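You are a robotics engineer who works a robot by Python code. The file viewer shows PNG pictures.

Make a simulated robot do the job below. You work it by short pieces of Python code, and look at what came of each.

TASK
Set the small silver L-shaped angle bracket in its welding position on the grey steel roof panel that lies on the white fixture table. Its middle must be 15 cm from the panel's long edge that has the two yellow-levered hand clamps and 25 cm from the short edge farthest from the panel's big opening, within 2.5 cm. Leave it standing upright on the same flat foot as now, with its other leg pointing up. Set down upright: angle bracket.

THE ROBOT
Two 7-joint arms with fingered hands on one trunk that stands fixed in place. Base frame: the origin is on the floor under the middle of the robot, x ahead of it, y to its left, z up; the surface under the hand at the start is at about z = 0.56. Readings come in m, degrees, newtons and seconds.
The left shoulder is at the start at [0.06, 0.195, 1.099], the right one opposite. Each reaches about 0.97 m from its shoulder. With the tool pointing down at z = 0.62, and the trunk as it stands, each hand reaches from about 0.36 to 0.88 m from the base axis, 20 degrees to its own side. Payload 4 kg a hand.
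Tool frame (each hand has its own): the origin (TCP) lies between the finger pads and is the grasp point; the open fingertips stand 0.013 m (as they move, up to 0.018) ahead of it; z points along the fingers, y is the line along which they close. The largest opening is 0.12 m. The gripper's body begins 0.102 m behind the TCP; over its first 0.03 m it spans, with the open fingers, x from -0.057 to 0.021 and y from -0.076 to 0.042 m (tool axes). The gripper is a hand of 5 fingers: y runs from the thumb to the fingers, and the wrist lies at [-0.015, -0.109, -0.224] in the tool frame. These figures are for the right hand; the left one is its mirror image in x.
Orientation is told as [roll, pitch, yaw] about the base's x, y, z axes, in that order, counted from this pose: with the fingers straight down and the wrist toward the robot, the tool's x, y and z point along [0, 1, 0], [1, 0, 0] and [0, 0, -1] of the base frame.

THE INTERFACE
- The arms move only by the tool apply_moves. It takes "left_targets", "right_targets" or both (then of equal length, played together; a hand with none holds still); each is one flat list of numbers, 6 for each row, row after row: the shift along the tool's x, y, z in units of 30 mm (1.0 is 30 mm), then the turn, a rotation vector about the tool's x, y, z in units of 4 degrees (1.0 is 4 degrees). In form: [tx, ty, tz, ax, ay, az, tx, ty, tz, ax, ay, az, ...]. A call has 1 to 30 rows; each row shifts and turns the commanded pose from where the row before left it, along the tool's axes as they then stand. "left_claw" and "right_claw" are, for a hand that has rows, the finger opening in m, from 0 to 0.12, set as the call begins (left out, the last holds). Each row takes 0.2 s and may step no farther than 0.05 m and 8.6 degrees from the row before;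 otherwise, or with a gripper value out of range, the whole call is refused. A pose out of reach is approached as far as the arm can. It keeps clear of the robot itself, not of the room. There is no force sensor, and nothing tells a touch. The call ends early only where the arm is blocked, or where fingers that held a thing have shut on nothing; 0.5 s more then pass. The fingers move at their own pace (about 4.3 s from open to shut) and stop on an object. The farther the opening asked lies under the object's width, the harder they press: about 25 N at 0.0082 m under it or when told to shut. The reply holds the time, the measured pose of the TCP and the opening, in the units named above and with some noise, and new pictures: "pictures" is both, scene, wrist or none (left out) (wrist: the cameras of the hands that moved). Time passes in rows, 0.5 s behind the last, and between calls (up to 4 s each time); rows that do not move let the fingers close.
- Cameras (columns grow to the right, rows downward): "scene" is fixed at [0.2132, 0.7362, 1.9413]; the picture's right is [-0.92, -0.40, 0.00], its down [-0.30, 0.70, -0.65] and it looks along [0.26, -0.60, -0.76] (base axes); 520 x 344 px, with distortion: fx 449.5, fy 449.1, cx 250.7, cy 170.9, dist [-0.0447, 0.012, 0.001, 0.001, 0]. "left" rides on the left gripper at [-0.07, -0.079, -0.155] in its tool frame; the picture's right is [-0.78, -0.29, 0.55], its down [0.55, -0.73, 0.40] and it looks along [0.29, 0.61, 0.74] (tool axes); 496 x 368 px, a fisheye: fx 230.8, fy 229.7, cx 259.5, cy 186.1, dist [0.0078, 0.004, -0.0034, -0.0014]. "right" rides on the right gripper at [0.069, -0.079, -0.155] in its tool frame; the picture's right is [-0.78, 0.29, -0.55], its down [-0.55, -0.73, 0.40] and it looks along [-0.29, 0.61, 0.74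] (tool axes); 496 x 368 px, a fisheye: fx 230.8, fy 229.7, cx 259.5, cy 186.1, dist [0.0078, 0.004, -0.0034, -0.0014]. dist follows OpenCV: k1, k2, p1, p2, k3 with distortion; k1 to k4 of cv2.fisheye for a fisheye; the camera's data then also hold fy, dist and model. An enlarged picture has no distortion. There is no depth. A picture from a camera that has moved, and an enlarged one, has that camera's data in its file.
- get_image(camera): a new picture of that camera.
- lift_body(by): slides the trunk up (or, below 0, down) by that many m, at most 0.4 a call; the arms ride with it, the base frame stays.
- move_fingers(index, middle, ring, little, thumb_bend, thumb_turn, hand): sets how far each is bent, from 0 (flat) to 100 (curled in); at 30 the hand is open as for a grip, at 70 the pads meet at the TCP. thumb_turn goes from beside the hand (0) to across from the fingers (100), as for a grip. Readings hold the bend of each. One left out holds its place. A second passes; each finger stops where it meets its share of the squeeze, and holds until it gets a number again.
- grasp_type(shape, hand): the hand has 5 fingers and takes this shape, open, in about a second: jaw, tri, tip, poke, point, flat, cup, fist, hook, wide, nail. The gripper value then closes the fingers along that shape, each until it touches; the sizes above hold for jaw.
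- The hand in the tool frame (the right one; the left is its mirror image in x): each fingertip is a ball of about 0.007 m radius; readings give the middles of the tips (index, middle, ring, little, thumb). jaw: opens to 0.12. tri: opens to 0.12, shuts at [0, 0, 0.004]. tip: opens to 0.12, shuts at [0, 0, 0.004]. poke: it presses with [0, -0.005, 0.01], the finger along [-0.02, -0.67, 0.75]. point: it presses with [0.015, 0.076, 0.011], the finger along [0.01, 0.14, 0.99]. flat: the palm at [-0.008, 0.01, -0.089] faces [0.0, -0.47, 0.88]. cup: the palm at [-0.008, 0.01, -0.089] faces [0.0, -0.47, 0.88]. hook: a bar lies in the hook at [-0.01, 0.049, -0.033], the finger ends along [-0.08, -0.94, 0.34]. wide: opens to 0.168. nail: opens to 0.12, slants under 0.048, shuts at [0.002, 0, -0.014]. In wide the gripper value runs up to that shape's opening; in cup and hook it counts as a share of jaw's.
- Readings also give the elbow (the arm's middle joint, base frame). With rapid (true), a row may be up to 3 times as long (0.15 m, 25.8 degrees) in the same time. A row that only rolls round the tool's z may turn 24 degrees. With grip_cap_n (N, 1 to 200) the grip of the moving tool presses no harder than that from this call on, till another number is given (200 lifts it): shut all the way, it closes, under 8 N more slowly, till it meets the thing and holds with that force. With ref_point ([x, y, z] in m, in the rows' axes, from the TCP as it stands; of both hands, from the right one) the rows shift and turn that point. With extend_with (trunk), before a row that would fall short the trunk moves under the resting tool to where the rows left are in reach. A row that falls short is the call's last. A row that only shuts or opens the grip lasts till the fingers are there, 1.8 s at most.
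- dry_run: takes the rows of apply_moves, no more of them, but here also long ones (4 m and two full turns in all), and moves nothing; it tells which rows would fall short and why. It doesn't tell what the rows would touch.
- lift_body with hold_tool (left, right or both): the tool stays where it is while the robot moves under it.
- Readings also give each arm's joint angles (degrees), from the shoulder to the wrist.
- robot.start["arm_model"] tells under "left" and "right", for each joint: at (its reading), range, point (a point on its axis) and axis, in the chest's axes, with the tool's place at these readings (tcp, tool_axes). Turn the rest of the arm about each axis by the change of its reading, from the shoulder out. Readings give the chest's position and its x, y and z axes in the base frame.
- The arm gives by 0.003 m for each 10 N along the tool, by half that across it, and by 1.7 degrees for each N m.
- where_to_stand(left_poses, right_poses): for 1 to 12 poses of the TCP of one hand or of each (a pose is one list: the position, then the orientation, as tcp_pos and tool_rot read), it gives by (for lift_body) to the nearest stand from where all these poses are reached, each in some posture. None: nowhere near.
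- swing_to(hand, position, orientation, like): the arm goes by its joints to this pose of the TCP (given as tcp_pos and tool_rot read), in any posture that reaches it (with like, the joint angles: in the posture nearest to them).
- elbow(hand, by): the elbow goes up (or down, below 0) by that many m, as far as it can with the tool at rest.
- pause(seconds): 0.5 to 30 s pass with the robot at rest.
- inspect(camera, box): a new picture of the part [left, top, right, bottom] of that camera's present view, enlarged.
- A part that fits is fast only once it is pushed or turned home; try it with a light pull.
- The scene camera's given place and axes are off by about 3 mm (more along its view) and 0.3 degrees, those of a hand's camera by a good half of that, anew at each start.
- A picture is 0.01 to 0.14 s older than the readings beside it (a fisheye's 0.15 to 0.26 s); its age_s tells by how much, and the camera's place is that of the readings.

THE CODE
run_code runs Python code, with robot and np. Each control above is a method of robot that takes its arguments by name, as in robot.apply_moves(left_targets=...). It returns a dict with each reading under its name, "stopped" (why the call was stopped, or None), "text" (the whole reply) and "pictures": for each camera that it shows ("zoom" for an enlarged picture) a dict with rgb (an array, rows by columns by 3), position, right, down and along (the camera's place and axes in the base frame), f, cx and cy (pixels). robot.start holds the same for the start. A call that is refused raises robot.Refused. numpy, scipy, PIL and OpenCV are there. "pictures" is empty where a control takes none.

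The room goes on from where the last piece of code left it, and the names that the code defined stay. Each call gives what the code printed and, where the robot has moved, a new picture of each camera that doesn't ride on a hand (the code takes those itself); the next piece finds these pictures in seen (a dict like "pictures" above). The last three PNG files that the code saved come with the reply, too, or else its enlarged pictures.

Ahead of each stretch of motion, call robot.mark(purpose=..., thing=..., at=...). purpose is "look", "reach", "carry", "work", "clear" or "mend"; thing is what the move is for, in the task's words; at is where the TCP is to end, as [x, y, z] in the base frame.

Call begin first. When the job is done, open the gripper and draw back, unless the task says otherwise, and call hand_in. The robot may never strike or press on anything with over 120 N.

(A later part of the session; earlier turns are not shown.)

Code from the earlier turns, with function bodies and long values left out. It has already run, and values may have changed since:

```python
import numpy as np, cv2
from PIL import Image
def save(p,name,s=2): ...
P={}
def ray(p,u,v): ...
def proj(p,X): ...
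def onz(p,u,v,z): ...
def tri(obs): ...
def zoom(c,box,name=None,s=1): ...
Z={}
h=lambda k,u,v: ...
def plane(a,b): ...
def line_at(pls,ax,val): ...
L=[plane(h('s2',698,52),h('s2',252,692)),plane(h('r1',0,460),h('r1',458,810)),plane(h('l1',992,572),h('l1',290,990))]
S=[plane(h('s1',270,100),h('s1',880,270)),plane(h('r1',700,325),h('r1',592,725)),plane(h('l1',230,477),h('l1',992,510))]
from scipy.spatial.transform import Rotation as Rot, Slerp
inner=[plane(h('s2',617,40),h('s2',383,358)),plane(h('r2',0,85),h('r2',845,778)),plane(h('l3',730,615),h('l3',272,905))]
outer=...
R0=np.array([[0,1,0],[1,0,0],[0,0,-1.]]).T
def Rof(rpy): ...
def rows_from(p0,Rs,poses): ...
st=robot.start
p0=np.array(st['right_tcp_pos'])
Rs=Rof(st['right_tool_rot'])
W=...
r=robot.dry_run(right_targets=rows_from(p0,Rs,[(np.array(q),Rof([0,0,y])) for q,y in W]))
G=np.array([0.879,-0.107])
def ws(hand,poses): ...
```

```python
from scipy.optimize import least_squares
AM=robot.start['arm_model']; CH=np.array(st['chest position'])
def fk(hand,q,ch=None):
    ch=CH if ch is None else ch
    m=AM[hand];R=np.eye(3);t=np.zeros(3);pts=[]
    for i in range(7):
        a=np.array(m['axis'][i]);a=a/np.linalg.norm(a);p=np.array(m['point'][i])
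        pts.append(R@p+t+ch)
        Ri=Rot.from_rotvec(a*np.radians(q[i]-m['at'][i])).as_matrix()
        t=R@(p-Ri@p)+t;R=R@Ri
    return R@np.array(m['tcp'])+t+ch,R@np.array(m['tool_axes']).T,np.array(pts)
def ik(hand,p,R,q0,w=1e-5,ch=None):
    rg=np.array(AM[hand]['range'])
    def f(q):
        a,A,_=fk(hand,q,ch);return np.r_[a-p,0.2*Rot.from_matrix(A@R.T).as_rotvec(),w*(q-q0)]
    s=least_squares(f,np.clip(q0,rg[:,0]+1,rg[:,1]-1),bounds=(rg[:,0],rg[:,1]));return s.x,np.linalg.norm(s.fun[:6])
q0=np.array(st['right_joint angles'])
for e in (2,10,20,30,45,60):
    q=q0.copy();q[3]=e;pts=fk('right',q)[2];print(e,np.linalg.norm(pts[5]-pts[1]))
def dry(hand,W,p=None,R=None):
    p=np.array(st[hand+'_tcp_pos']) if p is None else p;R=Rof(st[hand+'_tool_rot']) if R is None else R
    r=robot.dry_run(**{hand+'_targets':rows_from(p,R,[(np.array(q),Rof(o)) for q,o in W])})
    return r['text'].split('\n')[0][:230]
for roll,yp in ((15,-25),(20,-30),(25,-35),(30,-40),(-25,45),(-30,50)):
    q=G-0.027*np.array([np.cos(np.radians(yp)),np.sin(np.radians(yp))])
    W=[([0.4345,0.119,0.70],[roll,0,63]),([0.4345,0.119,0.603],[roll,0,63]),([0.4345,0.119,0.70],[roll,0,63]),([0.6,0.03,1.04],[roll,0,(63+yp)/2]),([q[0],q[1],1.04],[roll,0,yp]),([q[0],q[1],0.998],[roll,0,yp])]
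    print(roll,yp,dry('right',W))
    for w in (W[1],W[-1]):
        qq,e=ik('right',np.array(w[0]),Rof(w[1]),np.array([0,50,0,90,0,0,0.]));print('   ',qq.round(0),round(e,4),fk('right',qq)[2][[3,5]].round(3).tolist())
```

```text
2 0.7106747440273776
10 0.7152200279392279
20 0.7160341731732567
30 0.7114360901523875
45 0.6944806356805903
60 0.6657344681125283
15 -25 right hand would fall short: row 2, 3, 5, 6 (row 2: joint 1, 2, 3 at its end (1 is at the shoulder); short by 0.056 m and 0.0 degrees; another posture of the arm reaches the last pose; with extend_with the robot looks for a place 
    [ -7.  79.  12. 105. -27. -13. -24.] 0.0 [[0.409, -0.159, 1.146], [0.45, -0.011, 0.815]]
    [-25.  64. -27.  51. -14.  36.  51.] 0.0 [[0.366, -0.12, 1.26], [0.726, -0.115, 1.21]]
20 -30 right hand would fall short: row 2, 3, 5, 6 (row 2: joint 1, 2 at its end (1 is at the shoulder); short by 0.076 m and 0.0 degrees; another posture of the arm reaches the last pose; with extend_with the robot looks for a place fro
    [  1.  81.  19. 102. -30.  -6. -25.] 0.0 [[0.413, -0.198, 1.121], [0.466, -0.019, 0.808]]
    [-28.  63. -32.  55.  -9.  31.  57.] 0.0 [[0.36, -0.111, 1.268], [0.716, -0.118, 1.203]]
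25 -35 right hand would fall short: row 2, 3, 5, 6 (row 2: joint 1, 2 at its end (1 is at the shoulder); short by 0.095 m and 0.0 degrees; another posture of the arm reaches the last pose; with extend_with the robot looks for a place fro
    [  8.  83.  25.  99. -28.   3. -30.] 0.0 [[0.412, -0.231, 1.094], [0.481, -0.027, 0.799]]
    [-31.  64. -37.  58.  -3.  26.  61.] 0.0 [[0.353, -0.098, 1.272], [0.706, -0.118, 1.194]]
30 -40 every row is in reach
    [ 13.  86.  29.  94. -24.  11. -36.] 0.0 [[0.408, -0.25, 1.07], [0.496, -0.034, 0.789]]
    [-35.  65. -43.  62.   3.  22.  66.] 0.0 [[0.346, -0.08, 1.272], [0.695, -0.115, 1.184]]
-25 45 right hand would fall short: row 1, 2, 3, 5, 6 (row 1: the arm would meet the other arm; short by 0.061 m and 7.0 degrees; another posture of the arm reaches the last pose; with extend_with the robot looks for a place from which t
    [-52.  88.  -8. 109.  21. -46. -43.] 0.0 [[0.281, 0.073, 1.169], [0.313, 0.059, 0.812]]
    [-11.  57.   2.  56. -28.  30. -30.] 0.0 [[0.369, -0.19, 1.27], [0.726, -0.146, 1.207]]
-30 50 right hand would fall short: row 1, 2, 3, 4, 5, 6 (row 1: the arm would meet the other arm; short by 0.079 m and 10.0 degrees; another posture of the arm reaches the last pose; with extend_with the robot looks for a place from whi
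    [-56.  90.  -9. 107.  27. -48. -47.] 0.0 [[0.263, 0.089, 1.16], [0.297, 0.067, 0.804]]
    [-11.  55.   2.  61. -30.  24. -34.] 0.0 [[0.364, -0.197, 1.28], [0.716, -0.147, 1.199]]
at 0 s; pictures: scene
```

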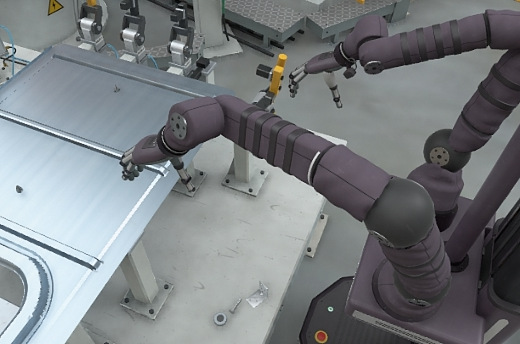

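```python
print('arm edge',tri([h('s3',708,352),h('r3',478,526)]))
print('button',tri([h('s3',747,518),h('r3',270,640)]))
def show(hand,qs):
    for q in qs:
        a,A,pts=fk(hand,q)
        print(q.round(0),'tcp',a.round(3),'tip',(a+A@[-0.02,0.08,0]).round(3),'wr',pts[5].round(3),'el',pts[3].round(3),Rot.from_matrix(A@R0.T).as_euler('xyz',degrees=True).round(0))
for roll in (25,):
    qq,e=ik('right',np.array([0.4345,0.119,0.69]),Rof([roll,0,63]),np.array([0,70,15,105,-25,0,-25.]))
    show('right',[q0+(qq-q0)*t for t in np.linspace(0,1,11)])
    print('cartesian')
    q=q0.copy();qs=[];sl=Slerp([0,1],Rot.from_matrix([Rs,Rof([roll,0,63])]))
    for t in np.linspace(0,1,31):
        q,e=ik('right',p0+(np.array([0.4345,0.119,0.69])-p0)*t,sl(t).as_matrix(),q);qs.append(q)
    show('right',qs[::3])
```

```text
arm edge (array([ 0.5965, -0.3086,  1.0223]), [0.0095, 0.0095])
button (array([ 0.5723, -0.2898,  0.9668]), [0.0001, 0.0001])
[ 20. -22.  32. 136. -25.  31.  24.] tcp [ 0.43  -0.23   1.121] tip [ 0.51  -0.25   1.121] wr [ 0.321 -0.245  1.344] el [-0.032 -0.26   1.434] [-0. -0.  0.]
[ 18. -13.  31. 134. -25.  29.  19.] tcp [ 0.458 -0.205  1.093] tip [ 0.539 -0.213  1.089] wr [ 0.362 -0.241  1.32 ] el [ 0.02  -0.283  1.439] [2. 2. 8.]
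[ 17.  -4.  31. 131. -25.  26.  14.] tcp [ 0.482 -0.176  1.06 ] tip [ 0.564 -0.174  1.053] wr [ 0.4   -0.232  1.289] el [ 0.074 -0.301  1.436] [ 4.  4. 16.]
[ 15.   6.  30. 128. -25.  23.   9.] tcp [ 0.501 -0.145  1.023] tip [ 0.582 -0.131  1.014] wr [ 0.435 -0.219  1.252] el [ 0.129 -0.313  1.425] [ 7.  5. 23.]
[ 14.  15.  30. 125. -25.  20.   4.] tcp [ 0.515 -0.11   0.983] tip [ 0.594 -0.087  0.972] wr [ 0.465 -0.201  1.21 ] el [ 0.182 -0.319  1.406] [10.  5. 30.]
[ 13.  24.  29. 122. -25.  17.  -0.] tcp [ 0.523 -0.074  0.939] tip [ 0.598 -0.042  0.927] wr [ 0.489 -0.178  1.162] el [ 0.234 -0.319  1.381] [13.  5. 37.]
[ 11.  34.  29. 119. -25.  15.  -5.] tcp [ 0.523 -0.035  0.892] tip [0.594 0.005 0.88 ] wr [ 0.506 -0.152  1.111] el [ 0.281 -0.312  1.349] [16.  5. 43.]
[ 10.  43.  28. 117. -25.  12. -10.] tcp [0.514 0.004 0.843] tip [0.581 0.051 0.831] wr [ 0.514 -0.123  1.057] el [ 0.322 -0.301  1.311] [18.  4. 49.]
[  8.  52.  28. 114. -25.   9. -15.] tcp [0.497 0.044 0.792] tip [0.559 0.097 0.782] wr [ 0.513 -0.092  1.001] el [ 0.357 -0.284  1.268] [21.  3. 54.]
[  7.  61.  27. 111. -25.   6. -20.] tcp [0.471 0.082 0.741] tip [0.528 0.141 0.731] wr [ 0.503 -0.059  0.943] el [ 0.385 -0.263  1.222] [23.  1. 59.]
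[  6.  71.  27. 108. -25.   4. -25.] tcp [0.434 0.119 0.69 ] tip [0.487 0.182 0.682] wr [ 0.481 -0.027  0.886] el [ 0.403 -0.239  1.172] [25.  0. 63.]
cartesian
[ 20. -22.  32. 136. -25.  31.  25.] tcp [ 0.431 -0.23   1.119] tip [ 0.511 -0.25   1.119] wr [ 0.322 -0.245  1.343] el [-0.03  -0.26   1.435] [0. 0. 0.]
[ 19. -17.  33. 141. -26.  24.  24.] tcp [ 0.431 -0.195  1.076] tip [ 0.513 -0.206  1.074] wr [ 0.331 -0.23   1.301] el [-0.004 -0.272  1.438] [2. 1. 6.]
[ 21. -11.  36. 144. -30.  17.  27.] tcp [ 0.431 -0.16   1.033] tip [ 0.514 -0.162  1.028] wr [ 0.342 -0.215  1.259] el [ 0.032 -0.283  1.44 ] [ 5.  2. 12.]
[ 50.  -4.  66. 147. -40.   8.  33.] tcp [ 0.432 -0.125  0.99 ] tip [ 0.514 -0.118  0.984] wr [ 0.354 -0.198  1.216] el [ 0.079 -0.287  1.44 ] [ 7.  3. 19.]
[-45.   9. -28. 145. -25.   1.  17.] tcp [ 0.432 -0.09   0.947] tip [ 0.513 -0.074  0.939] wr [ 0.369 -0.179  1.171] el [ 0.135 -0.264  1.438] [10.  3. 25.]
[-27.  18. -10. 144. -34.  -7.  21.] tcp [ 0.433 -0.056  0.905] tip [ 0.511 -0.031  0.895] wr [ 0.385 -0.159  1.126] el [ 0.192 -0.25   1.422] [13.  4. 32.]
[-21.  28.  -5. 141. -39. -13.  21.] tcp [ 0.433 -0.021  0.862] tip [0.508 0.013 0.852] wr [ 0.402 -0.137  1.08 ] el [ 0.246 -0.23   1.397] [15.  3. 38.]
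[-17.  38.  -2. 137. -44. -17.  21.] tcp [0.433 0.014 0.819] tip [0.504 0.056 0.808] wr [ 0.421 -0.113  1.033] el [ 0.296 -0.213  1.362] [18.  3. 44.]
[-14.  48.   2. 131. -51. -18.  21.] tcp [0.434 0.049 0.776] tip [0.499 0.099 0.766] wr [ 0.44  -0.087  0.985] el [ 0.338 -0.201  1.318] [20.  2. 51.]
[ -9.  58.   6. 123. -60. -17.  22.] tcp [0.434 0.084 0.733] tip [0.493 0.141 0.723] wr [ 0.461 -0.058  0.936] el [ 0.373 -0.196  1.264] [23.  1. 57.]
[ -4.  68.  10. 114. -77. -14.  30.] tcp [0.434 0.119 0.69 ] tip [0.487 0.182 0.682] wr [ 0.482 -0.027  0.886] el [ 0.399 -0.201  1.2  ] [25. -0. 63.]
at 0 s; pictures: none, as the robot has not moved
```

```python
from scipy.interpolate import CubicSpline
def bez(C,t):
    C=[np.array(c,float) for c in C]
    while len(C)>1: C=[a*(1-t)+b*t for a,b in zip(C[:-1],C[1:])]
    return C[0]
def ease(n):
    t=np.linspace(0,1,n+1)[1:];return 0.35*t+0.65*(3*t**2-2*t**3)
def path(C,Ra,Rb,n,r0=0,r1=1):
    ts=np.linspace(0,1,400);X=np.array([bez(C,t) for t in ts]);s=np.r_[0,np.cumsum(np.linalg.norm(np.diff(X,axis=0),axis=1))];s/=s[-1]
    sl=Slerp([0,1],Rot.from_matrix([Ra,Rb]))
    return [(bez(C,np.interp(u,s,ts)),sl(float(np.clip((u-r0)/(r1-r0),0,1))).as_matrix()) for u in ease(n)]
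pre=np.array([0.4345,0.119,0.675])
for roll in (22,25,30):
  for mid in ([0.43,-0.06,0.9],[0.5,-0.06,0.95],[0.56,-0.06,0.97],[0.52,0.02,1.0],[0.6,-0.1,0.98]):
    Rg=Rof([roll,0,63])
    A=path([p0,mid,pre],Rs,Rg,20)
    yp=-40;q=G-0.027*np.array([np.cos(np.radians(yp)),np.sin(np.radians(yp))])
    rest=[([0.4345,0.119,0.603],63),([0.4345,0.119,0.70],63),([0.5,0.06,0.95],30),([0.65,0.0,1.05],0),([q[0],q[1],1.04],yp),([q[0],q[1],0.998],yp)]
    A2=A+[(np.array(a),Rof([roll,0,y])) for a,y in rest]
    print(roll,mid,robot.dry_run(right_targets=rows_from(p0,Rs,A2))['text'].split('\n')[0][:160])
```

```text
22 [0.43, -0.06, 0.9] right hand would fall short: row 20, 21, 22, 25, 26 (row 20: joint 1, 2 at its end (1 is at the shoulder); short by 0.011 m and 1.0 degrees; another posture of 
22 [0.5, -0.06, 0.95] every row is in reach
22 [0.56, -0.06, 0.97] every row is in reach
22 [0.52, 0.02, 1.0] every row is in reach
22 [0.6, -0.1, 0.98] every row is in reach
25 [0.43, -0.06, 0.9] right hand would fall short: row 19, 20, 21, 22, 25, 26 (row 19: joint 1, 2 at its end (1 is at the shoulder); short by 0.01 m and 1.0 degrees; another posture 
25 [0.5, -0.06, 0.95] every row is in reach
25 [0.56, -0.06, 0.97] every row is in reach
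25 [0.52, 0.02, 1.0] every row is in reach
25 [0.6, -0.1, 0.98] every row is in reach
30 [0.43, -0.06, 0.9] right hand would fall short: row 18, 19, 20, 21, 22, 25, 26 (row 18: joint 1, 2 at its end (1 is at the shoulder); short by 0.012 m and 2.0 degrees; another pos
30 [0.5, -0.06, 0.95] every row is in reach
30 [0.56, -0.06, 0.97] every row is in reach
30 [0.52, 0.02, 1.0] every row is in reach
30 [0.6, -0.1, 0.98] every row is in reach
at 0 s; pictures: scene
```

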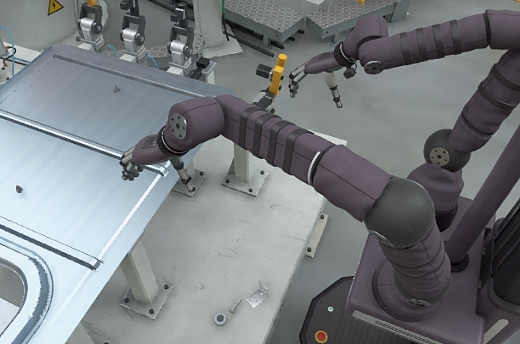

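```python
Rg=Rof([25,0,63])
A=path([p0,[0.53,-0.02,0.98],pre],Rs,Rg,20)
rows=rows_from(p0,Rs,A)
M=np.array(rows).reshape(-1,6);print(np.linalg.norm(M[:,:3],axis=1).max()*0.03,np.linalg.norm(M[:,3:],axis=1).max()*4)
d=robot.dry_run(right_targets=rows_from(p0,Rs,A+[(np.array([0.4345,0.119,0.6]),Rg)]))['text'];print(d[:100])
assert d.startswith('every')
robot.mark(purpose='reach',thing='angle bracket',at=[0.4345,0.119,0.603])
r=robot.grasp_type(shape='tri',hand='right')
r=robot.apply_moves(right_targets=rows,right_claw=0.045,pictures='wrist');last=r
cmd=A[-1]
print(r['text'])
P['r']=robot.get_image(camera='right')['pictures']['right'];save(P['r'],'a.png',2)
u,v=proj(P['r'],[0.44,0.13,0.62])[0]
Z['r4']=zoom('right',[int(u-65),int(v-65),int(u+65),int(v+65)],'b.png',2)
Z['s5']=zoom('scene',[205,235,315,320],'c.png',2)
```

```text
0.03854082079546625 4.4464645717722275
every row is in reach
right fingertips at the last pose, as now bent (base frame): [[0.458, 0.182, 0
t: 6.0
left_tcp_pos: [0.6357, 0.2355, 1.1853]
left_tool_rot: [0.0, 0.2, -0.1]
left_width: 0.1198
left_shape: jaw
left_bend: [30.0, 30.0, 30.0, 30.0, 30.0, 97.0]
left_fingertips: [[-0.0061, 0.0665, 0.0052], [0.0104, 0.067, 0.0051], [0.0277, 0.0677, -0.0002], [0.0426, 0.069, -0.0187], [-0.0004, -0.0676, 0.0015]]
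left_joint angles: [7.7, 11.3, 23.9, 96.0, -41.8, 46.8, 29.7]
left_elbow: [0.1651, 0.3104, 1.4171]
right_tcp_pos: [0.4351, 0.1209, 0.6751]
right_tool_rot: [25.1, 0.1, 63.1]
right_width: 0.0456
right_shape: tri
right_bend: [55.0, 55.0, 95.0, 96.0, 55.0, 100.0]
right_fingertips: [[0.0089, 0.0298, 0.0056], [-0.0097, 0.03, 0.0033], [-0.0237, -0.0096, -0.0669], [-0.0372, -0.0106, -0.0732], [0.0001, -0.0301, 0.0048]]
right_joint angles: [17.1, 77.0, 24.1, 110.9, -129.5, 0.9, 65.1]
right_elbow: [0.3968, -0.2937, 1.1105]
right joints allow a turn about the tool's z of: [150.0, -290.0]
trunk travel left (down, up): [-0.521, 0.069]
chest position: [0.0024, 0.0007, 1.0987]
chest axes: [[1.0, 0.0, -0.0021], [0.0, 1.0, -0.0004], [0.0021, 0.0004, 1.0]]
at 6 s; pictures: scene, a.png, b.png, c.png
```

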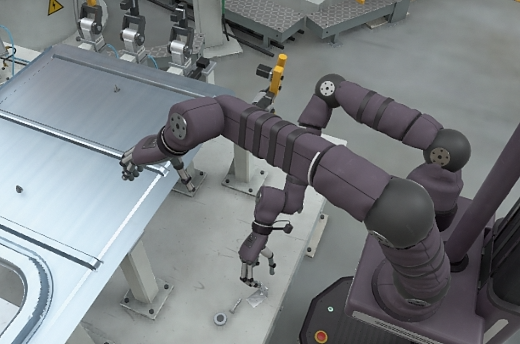

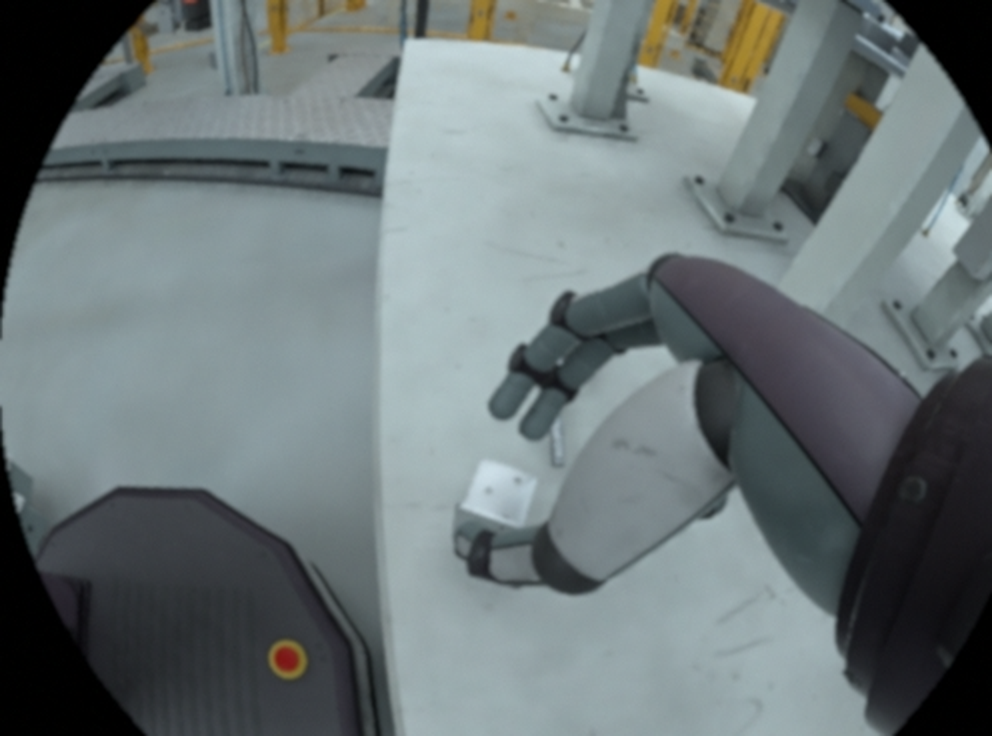

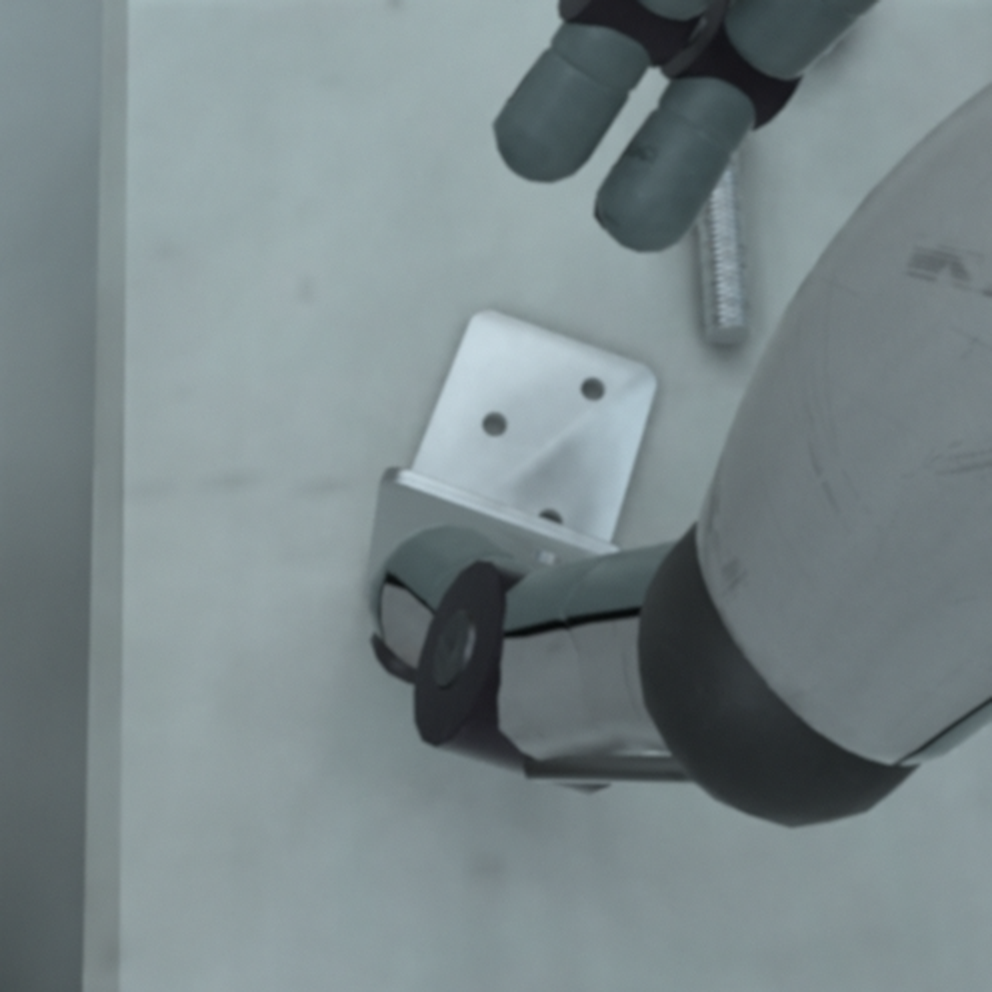

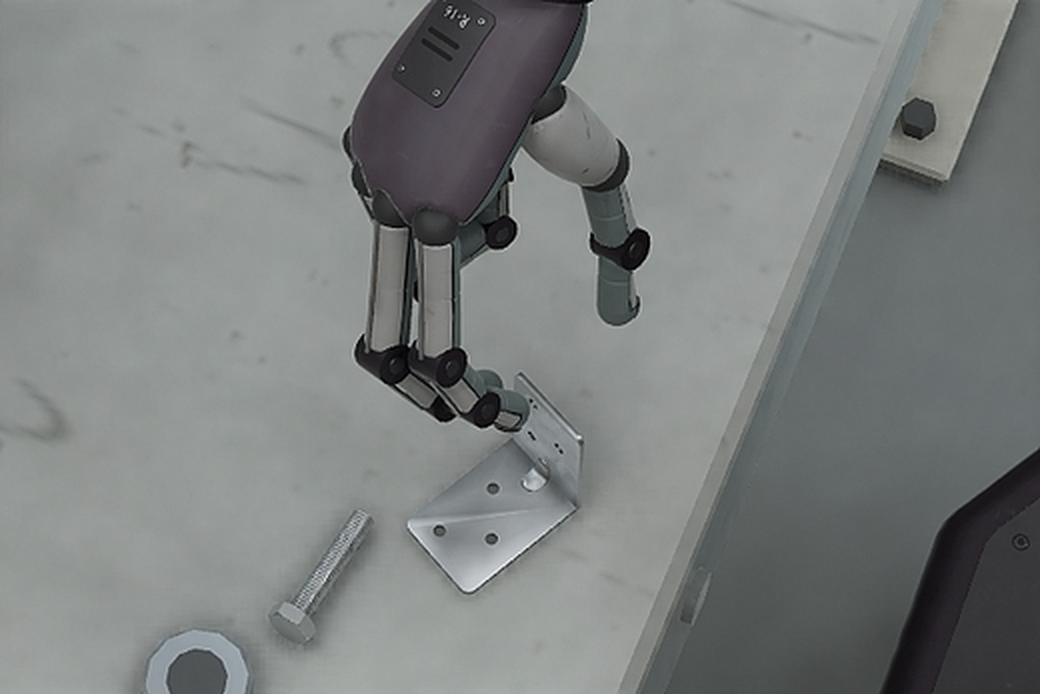

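```python
s,l,rr=Z['s_b'],Z['l_b'],Z['r_b']
for n,o,z in [('A',[h('r4',592,388),(s,205,222),(l,155,197)],.562),('C',[h('r4',494,424),(s,250,229),(l,189,230)],.562),('B',[h('r4',550,520),(s,251,186),(l,210,206)],.562),
  ('T2',[h('r4',389,470),(s,328,147),(l,290,284)],.619),('F1',[h('r4',662,371),(s,177,215),(l,135,175)],.562),('F2',[h('r4',477,306),(s,229,277),(l,150,242)],.562)]:
    print(n,tri(o),onz(*o[0],z))
print(onz(*h('r4',402,476),.619),onz(*h('r4',612,551),.619))
```

```text
A (array([0.4651, 0.1593, 0.563 ]), [0.0014, 0.0015, 0.0019]) [0.4665 0.1605 0.562 ]
C (array([0.4445, 0.1539, 0.5626]), [0.0016, 0.0016, 0.0021]) [0.446  0.1551 0.562 ]
B (array([0.4525, 0.134 , 0.563 ]), [0.0017, 0.0017, 0.0021]) [0.4541 0.1354 0.562 ]
T2 (array([0.4183, 0.1267, 0.6188]), [0.0022, 0.002, 0.0023]) [0.4202 0.128  0.619 ]
F1 (array([0.4791, 0.1614, 0.5635]), [0.0019, 0.0019, 0.0017]) [0.4815 0.1627 0.562 ]
F2 (array([0.4444, 0.1792, 0.562 ]), [0.0016, 0.0016, 0.0021]) [0.4457 0.1804 0.562 ]
[0.422  0.1268 0.619 ] [0.4521 0.112  0.619 ]
at 6 s; pictures: none, as the robot has not moved
```

```python
def cur(r=None):
    r=r or last;return np.array(r['right_tcp_pos']),Rof(r['right_tool_rot'])
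def rep(r): print('\n'.join(x for x in r['text'].split('\n') if not x.startswith('left')),r['stopped'])
p,R=cur();g=np.array([0.4375,0.1192,0.603]);Rg=Rof([25,0,63.4])
A=path([p,g],R,Rg,6)
last=robot.apply_moves(right_targets=rows_from(p,R,A),right_claw=0.024);rep(last)
assert not last['stopped'] and np.linalg.norm(cur()[0]-g)<0.003
last=robot.apply_moves(right_targets=[0.]*12,right_claw=0.0);rep(last)
grasp=cur()
Z['r5']=zoom('right',[185,175,325,315],'b.png',2)
Z['s6']=zoom('scene',[222,258,302,318],'c.png',2)
Z['l6']=zoom('left',[390,285,450,335],'a.png',2)
```

```text
t: 7.6
right_tcp_pos: [0.4389, 0.1172, 0.6057]
right_tool_rot: [24.9, -0.2, 63.2]
right_width: 0.0215
right_shape: tri
right_bend: [61.0, 62.0, 95.0, 96.0, 63.0, 100.0]
right_fingertips: [[0.0088, 0.0189, 0.0052], [-0.0088, 0.0185, 0.005], [-0.0237, -0.0096, -0.0669], [-0.0372, -0.0106, -0.0732], [0.0003, -0.0203, 0.0044]]
right_joint angles: [19.6, 86.9, 22.5, 102.4, -130.1, 0.4, 59.0]
right_elbow: [0.3998, -0.2874, 1.049]
right joints allow a turn about the tool's z of: [160.0, -290.0]
trunk travel left (down, up): [-0.521, 0.069]
chest position: [0.0025, 0.0007, 1.0987]
chest axes: [[1.0, 0.0, -0.0022], [0.0, 1.0, -0.0004], [0.0022, 0.0004, 1.0]] None
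Traceback (most recent call last):
  File "code13", line 8, in <module>
    assert not last['stopped'] and np.linalg.norm(cur()[0]-g)<0.003
           ^^^^^^^^^^^^^^^^^^^^^^^^^^^^^^^^^^^^^^^^^^^^^^^^^^^^^^^^
AssertionError
at 8 s; pictures: scene
```

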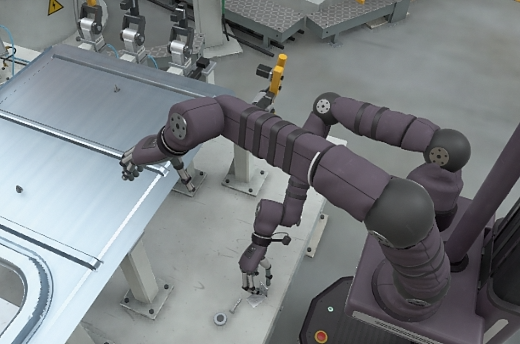

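```python
r=robot.get_image(camera='right');rep(r)
Z['r5']=zoom('right',[185,175,325,315],'b.png',2)
Z['s6']=zoom('scene',[222,258,302,318],'c.png',2)
Z['l6']=zoom('left',[390,285,450,335],'a.png',2)
```

```text
taken None
at 8 s; pictures: b.png, c.png, a.png
```

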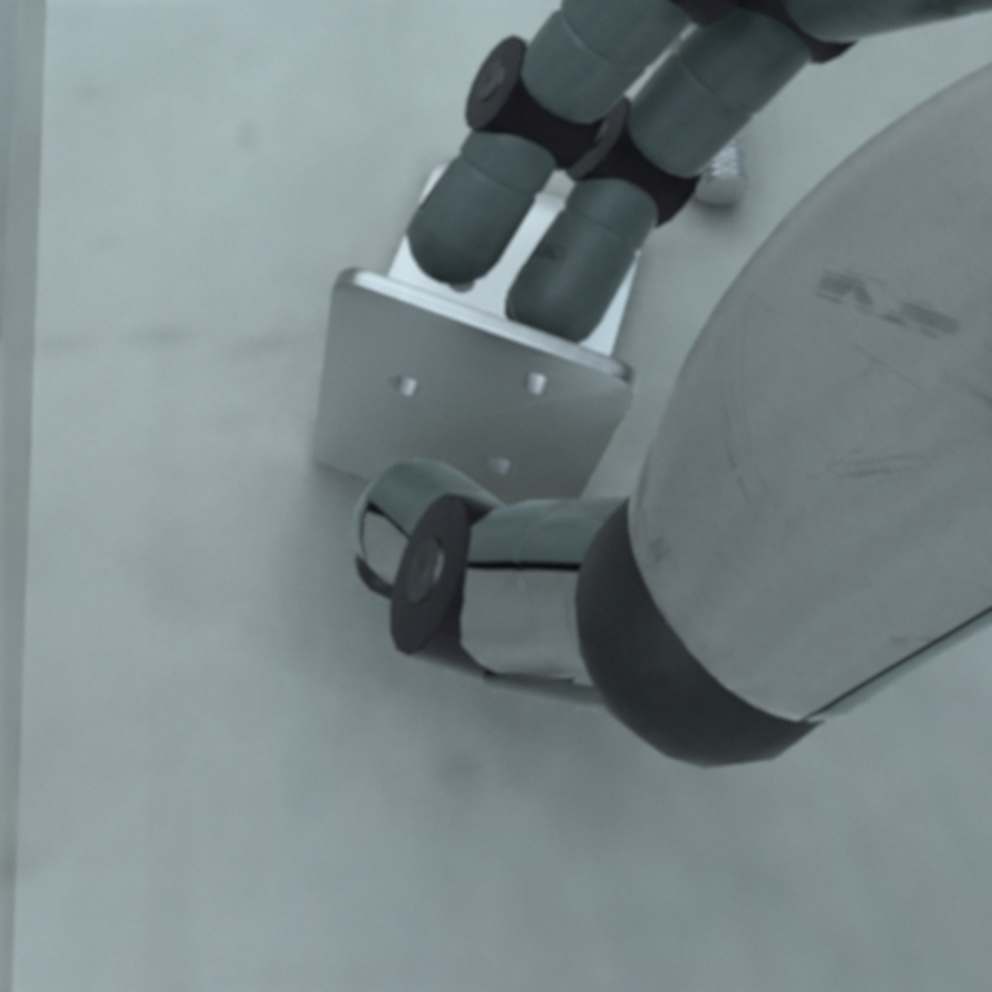

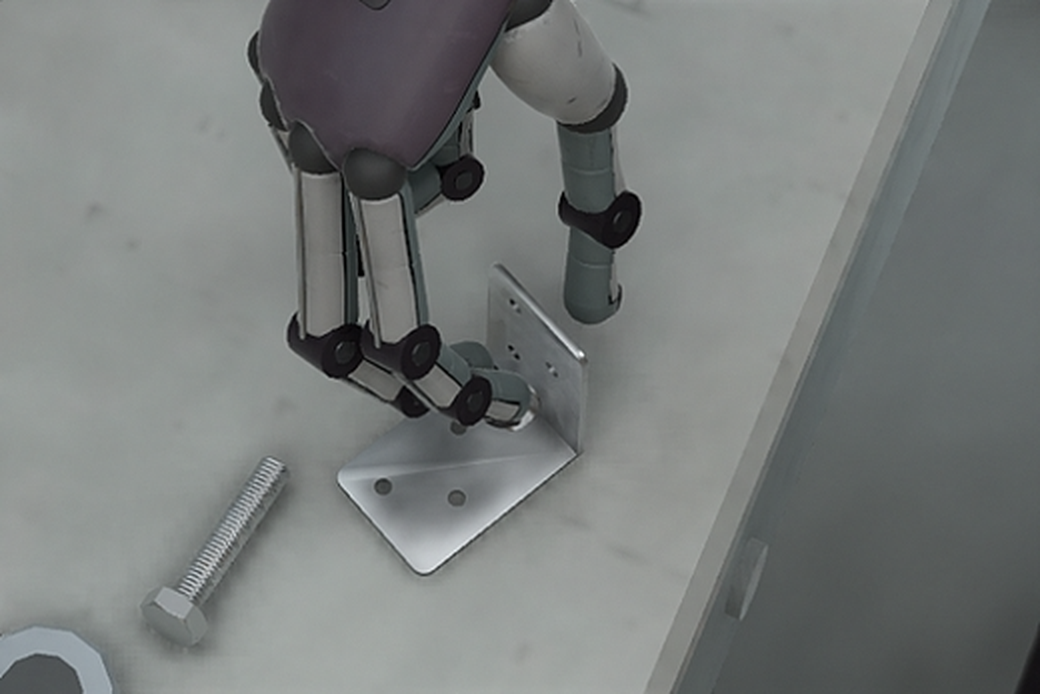

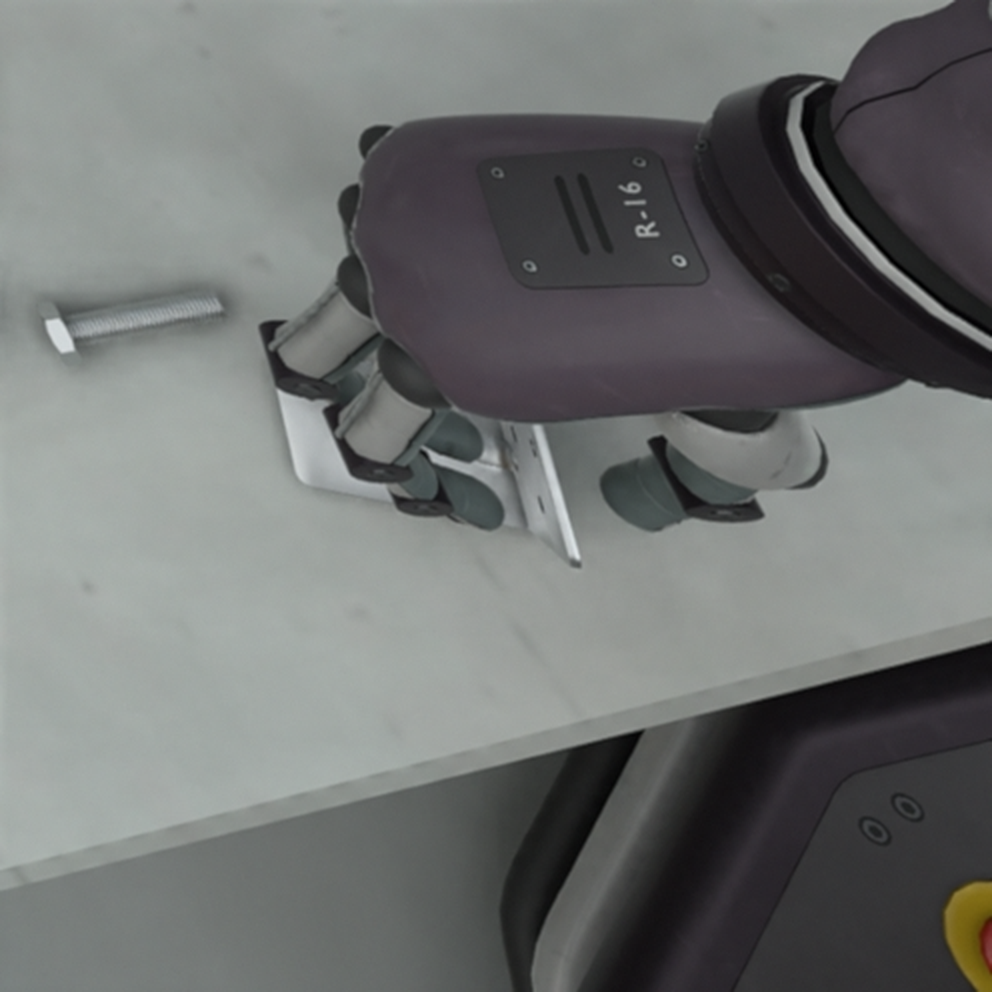

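```python
last=robot.apply_moves(right_targets=[0.]*12,right_claw=0.0);rep(last)
grasp=cur()
Z['r6']=zoom('right',[185,175,325,315],'b.png',2)
Z['s7']=zoom('scene',[222,258,302,318],'c.png',2)
```

```text
t: 9.6
right_tcp_pos: [0.4389, 0.1173, 0.6055]
right_tool_rot: [24.9, -0.2, 63.2]
right_width: 0.0
right_shape: tri
right_bend: [70.0, 70.0, 100.0, 100.0, 71.0, 100.0]
right_fingertips: [[0.0089, 0.0037, 0.0049], [-0.0072, 0.0066, 0.0039], [-0.0245, -0.0089, -0.0753], [-0.0369, -0.0092, -0.0821], [0.0, -0.006, 0.0028]]
right_joint angles: [19.8, 87.0, 22.6, 102.4, -130.3, 0.6, 58.9]
right_elbow: [0.399, -0.2887, 1.048]
right joints allow a turn about the tool's z of: [160.0, -290.0]
trunk travel left (down, up): [-0.521, 0.069]
chest position: [0.0025, 0.0007, 1.0986]
chest axes: [[1.0, 0.0, -0.0021], [0.0, 1.0, -0.0004], [0.0021, 0.0004, 1.0]] None
at 10 s; pictures: scene, b.png, c.png
```

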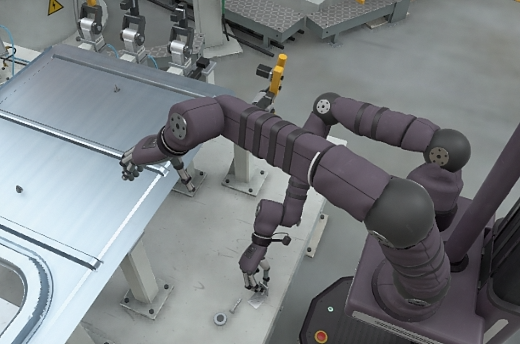

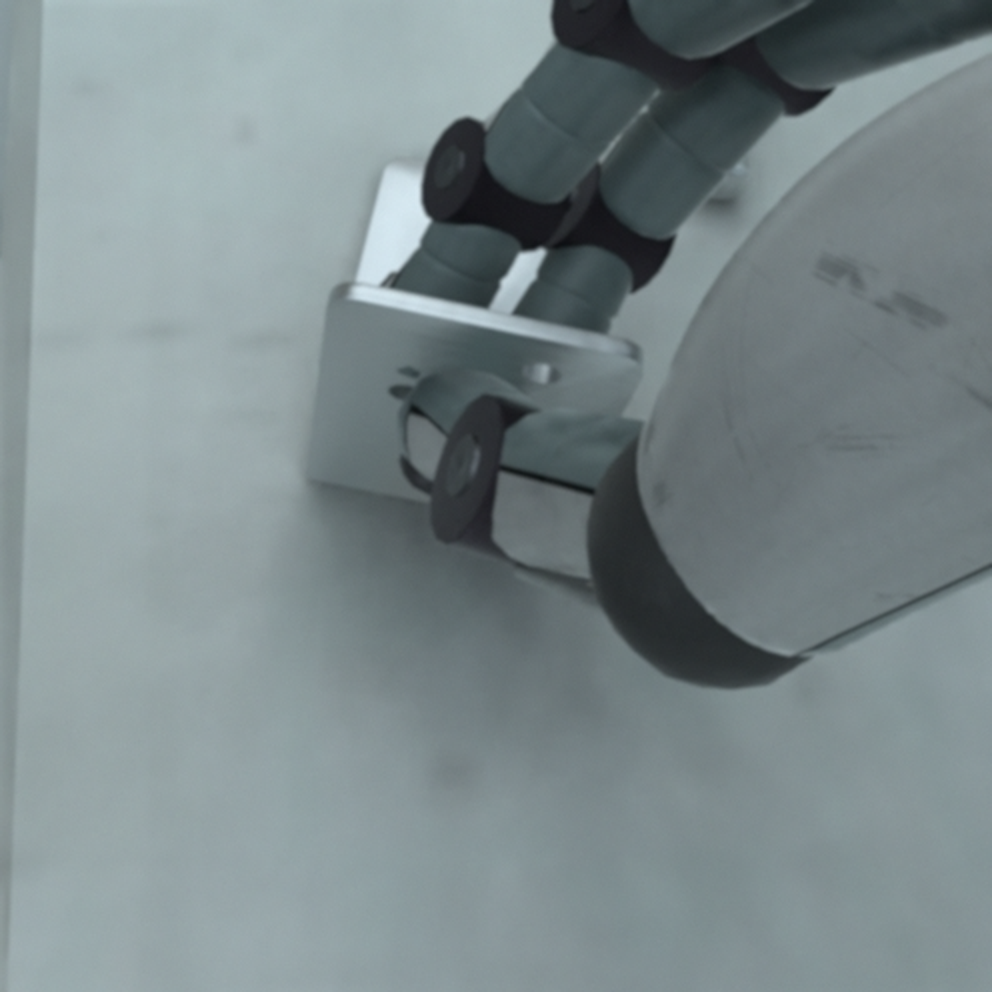

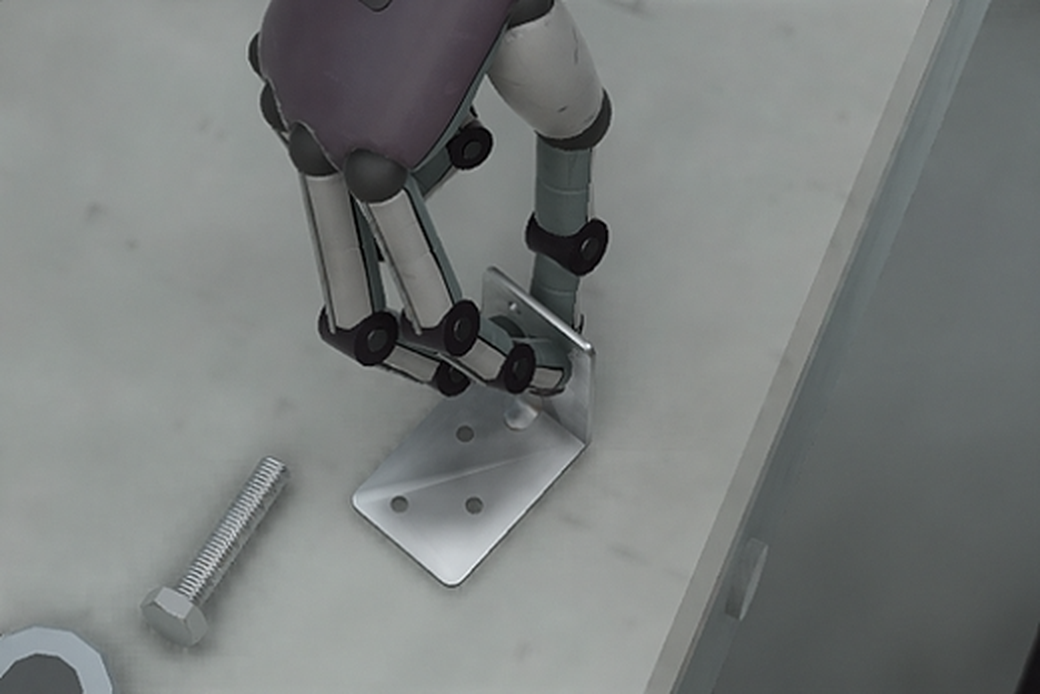

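```python
p,R=cur()
up=p+[0,0,0.075]
A=path([p,up],R,R,6)
for yp in (-25,-40,-50):
    q=G-0.027*np.array([np.cos(np.radians(yp+10)),np.sin(np.radians(yp+10))])
    Rp=Rof([25,0,yp])
    A2=path([up,[0.46,0.11,1.0],[0.55,0.05,1.12],[q[0],q[1],1.05]],R,Rp,22)+[(np.r_[q,0.998],Rp)]
    print(yp,robot.dry_run(right_targets=rows_from(p,R,A+A2))['text'].split('\n')[0][:260])
robot.mark(purpose='carry',thing='angle bracket',at=[0.856,-0.094,1.0])
last=robot.apply_moves(right_targets=rows_from(p,R,A));rep(last)
Z['r7']=zoom('right',[185,175,325,315],'b.png',2)
Z['s8']=zoom('scene',[215,245,295,305],'c.png',2)
Z['l8']=zoom('left',[395,290,455,340],'a.png',2)
```

```text
-25 every row is in reach
-40 every row is in reach
-50 every row is in reach
t: 11.4
right_tcp_pos: [0.4372, 0.1181, 0.6788]
right_tool_rot: [24.9, -0.2, 63.2]
right_width: 0.0
right_shape: tri
right_bend: [70.0, 70.0, 100.0, 100.0, 70.0, 100.0]
right_fingertips: [[0.0132, 0.0035, 0.0045], [-0.0075, 0.006, 0.0048], [-0.024, -0.0066, -0.078], [-0.0377, -0.0057, -0.0832], [0.0012, -0.0075, 0.0037]]
right_joint angles: [17.4, 76.4, 24.9, 111.7, -125.4, 1.4, 61.0]
right_elbow: [0.3985, -0.2979, 1.1147]
right joints allow a turn about the tool's z of: [210.0, -290.0]
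trunk travel left (down, up): [-0.521, 0.069]
chest position: [0.0025, 0.0007, 1.0986]
chest axes: [[1.0, 0.0, -0.0022], [0.0, 1.0, -0.0004], [0.0022, 0.0004, 1.0]] None
at 11 s; pictures: scene, b.png, c.png, a.png
```

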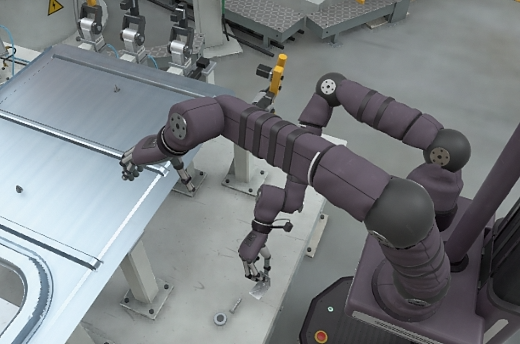

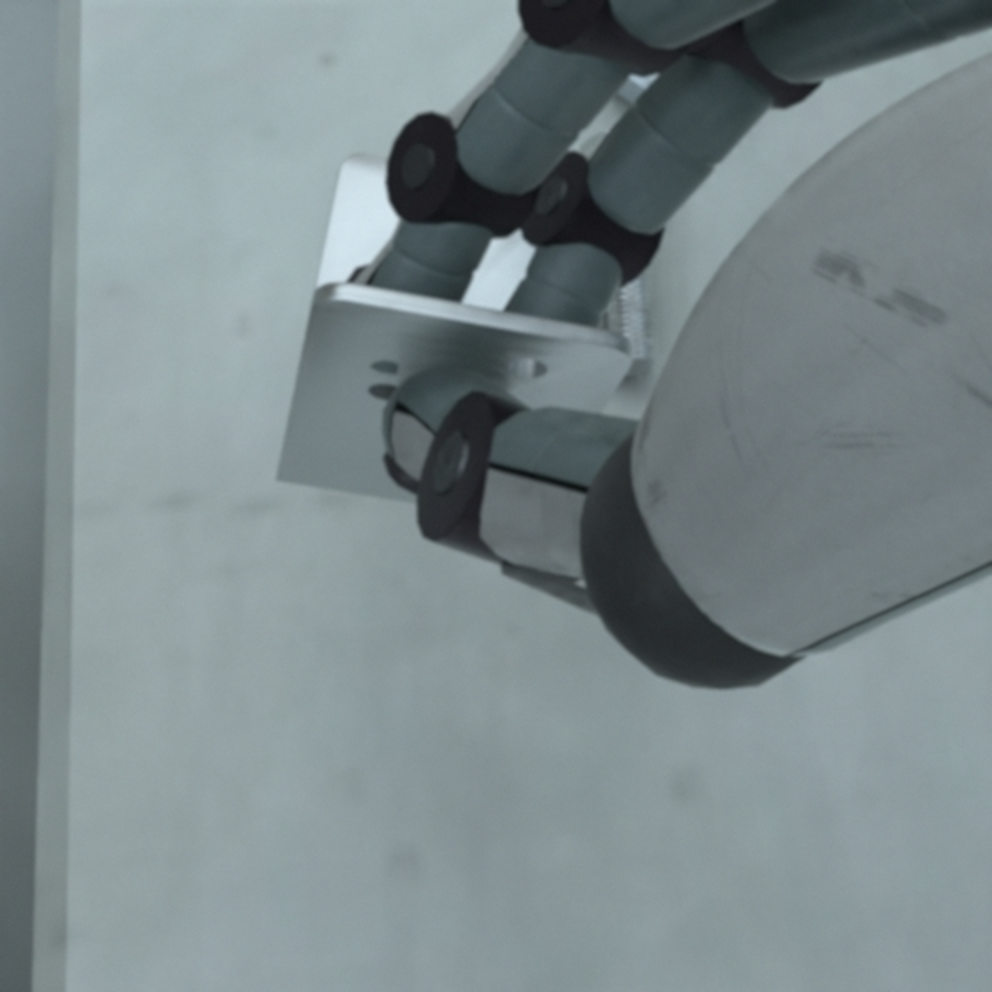

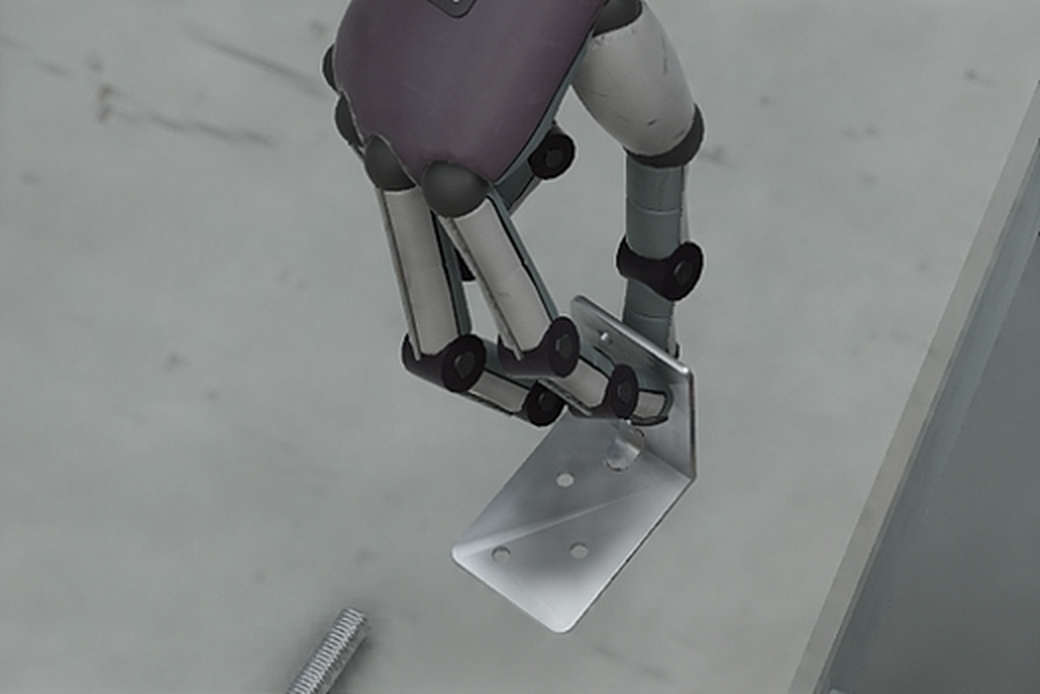

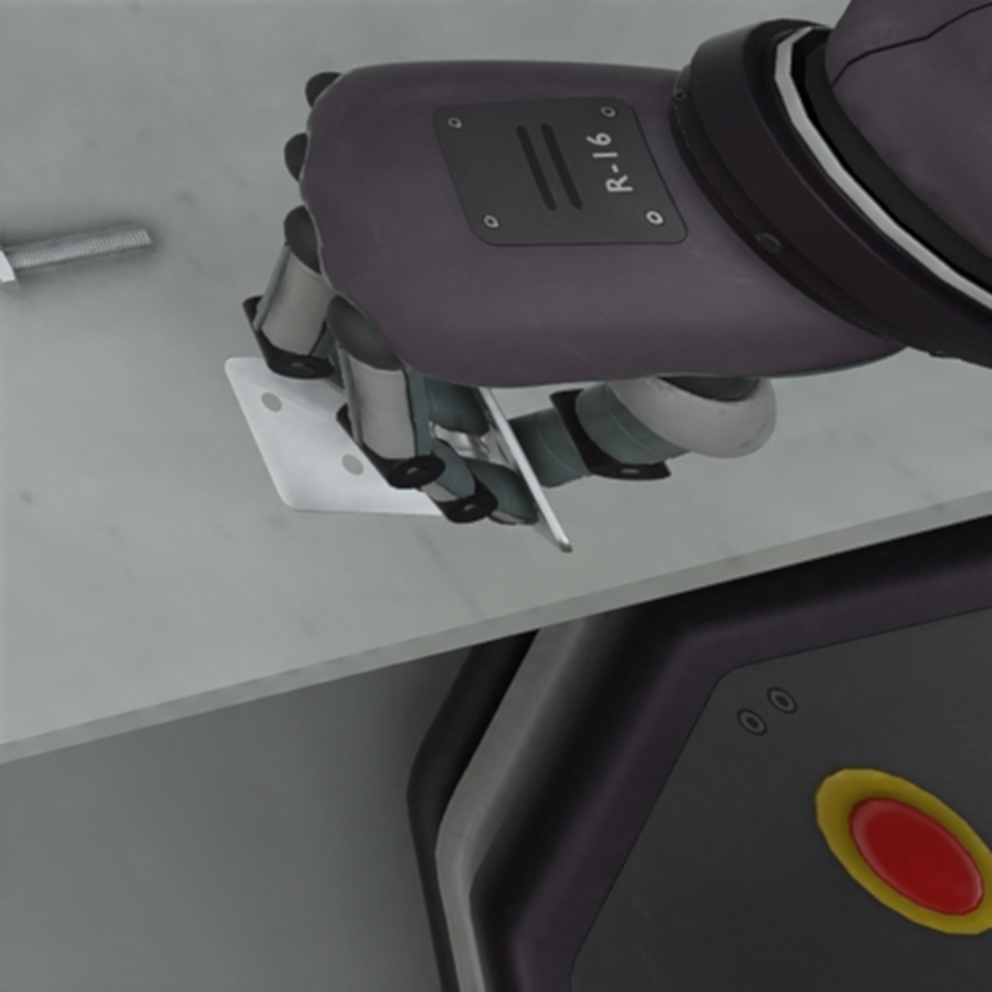

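```python
Z['r8']=zoom('right',[185,175,325,315],'b.png',2)
a=Z['r7']['rgb'].astype(float).mean(2);b=Z['r8']['rgb'].astype(float).mean(2)
Image.fromarray(np.stack([a,b,b],2).astype(np.uint8)).resize((992,992)).save('c.png')
```

```text
at 11 s; pictures: b.png, c.png
```

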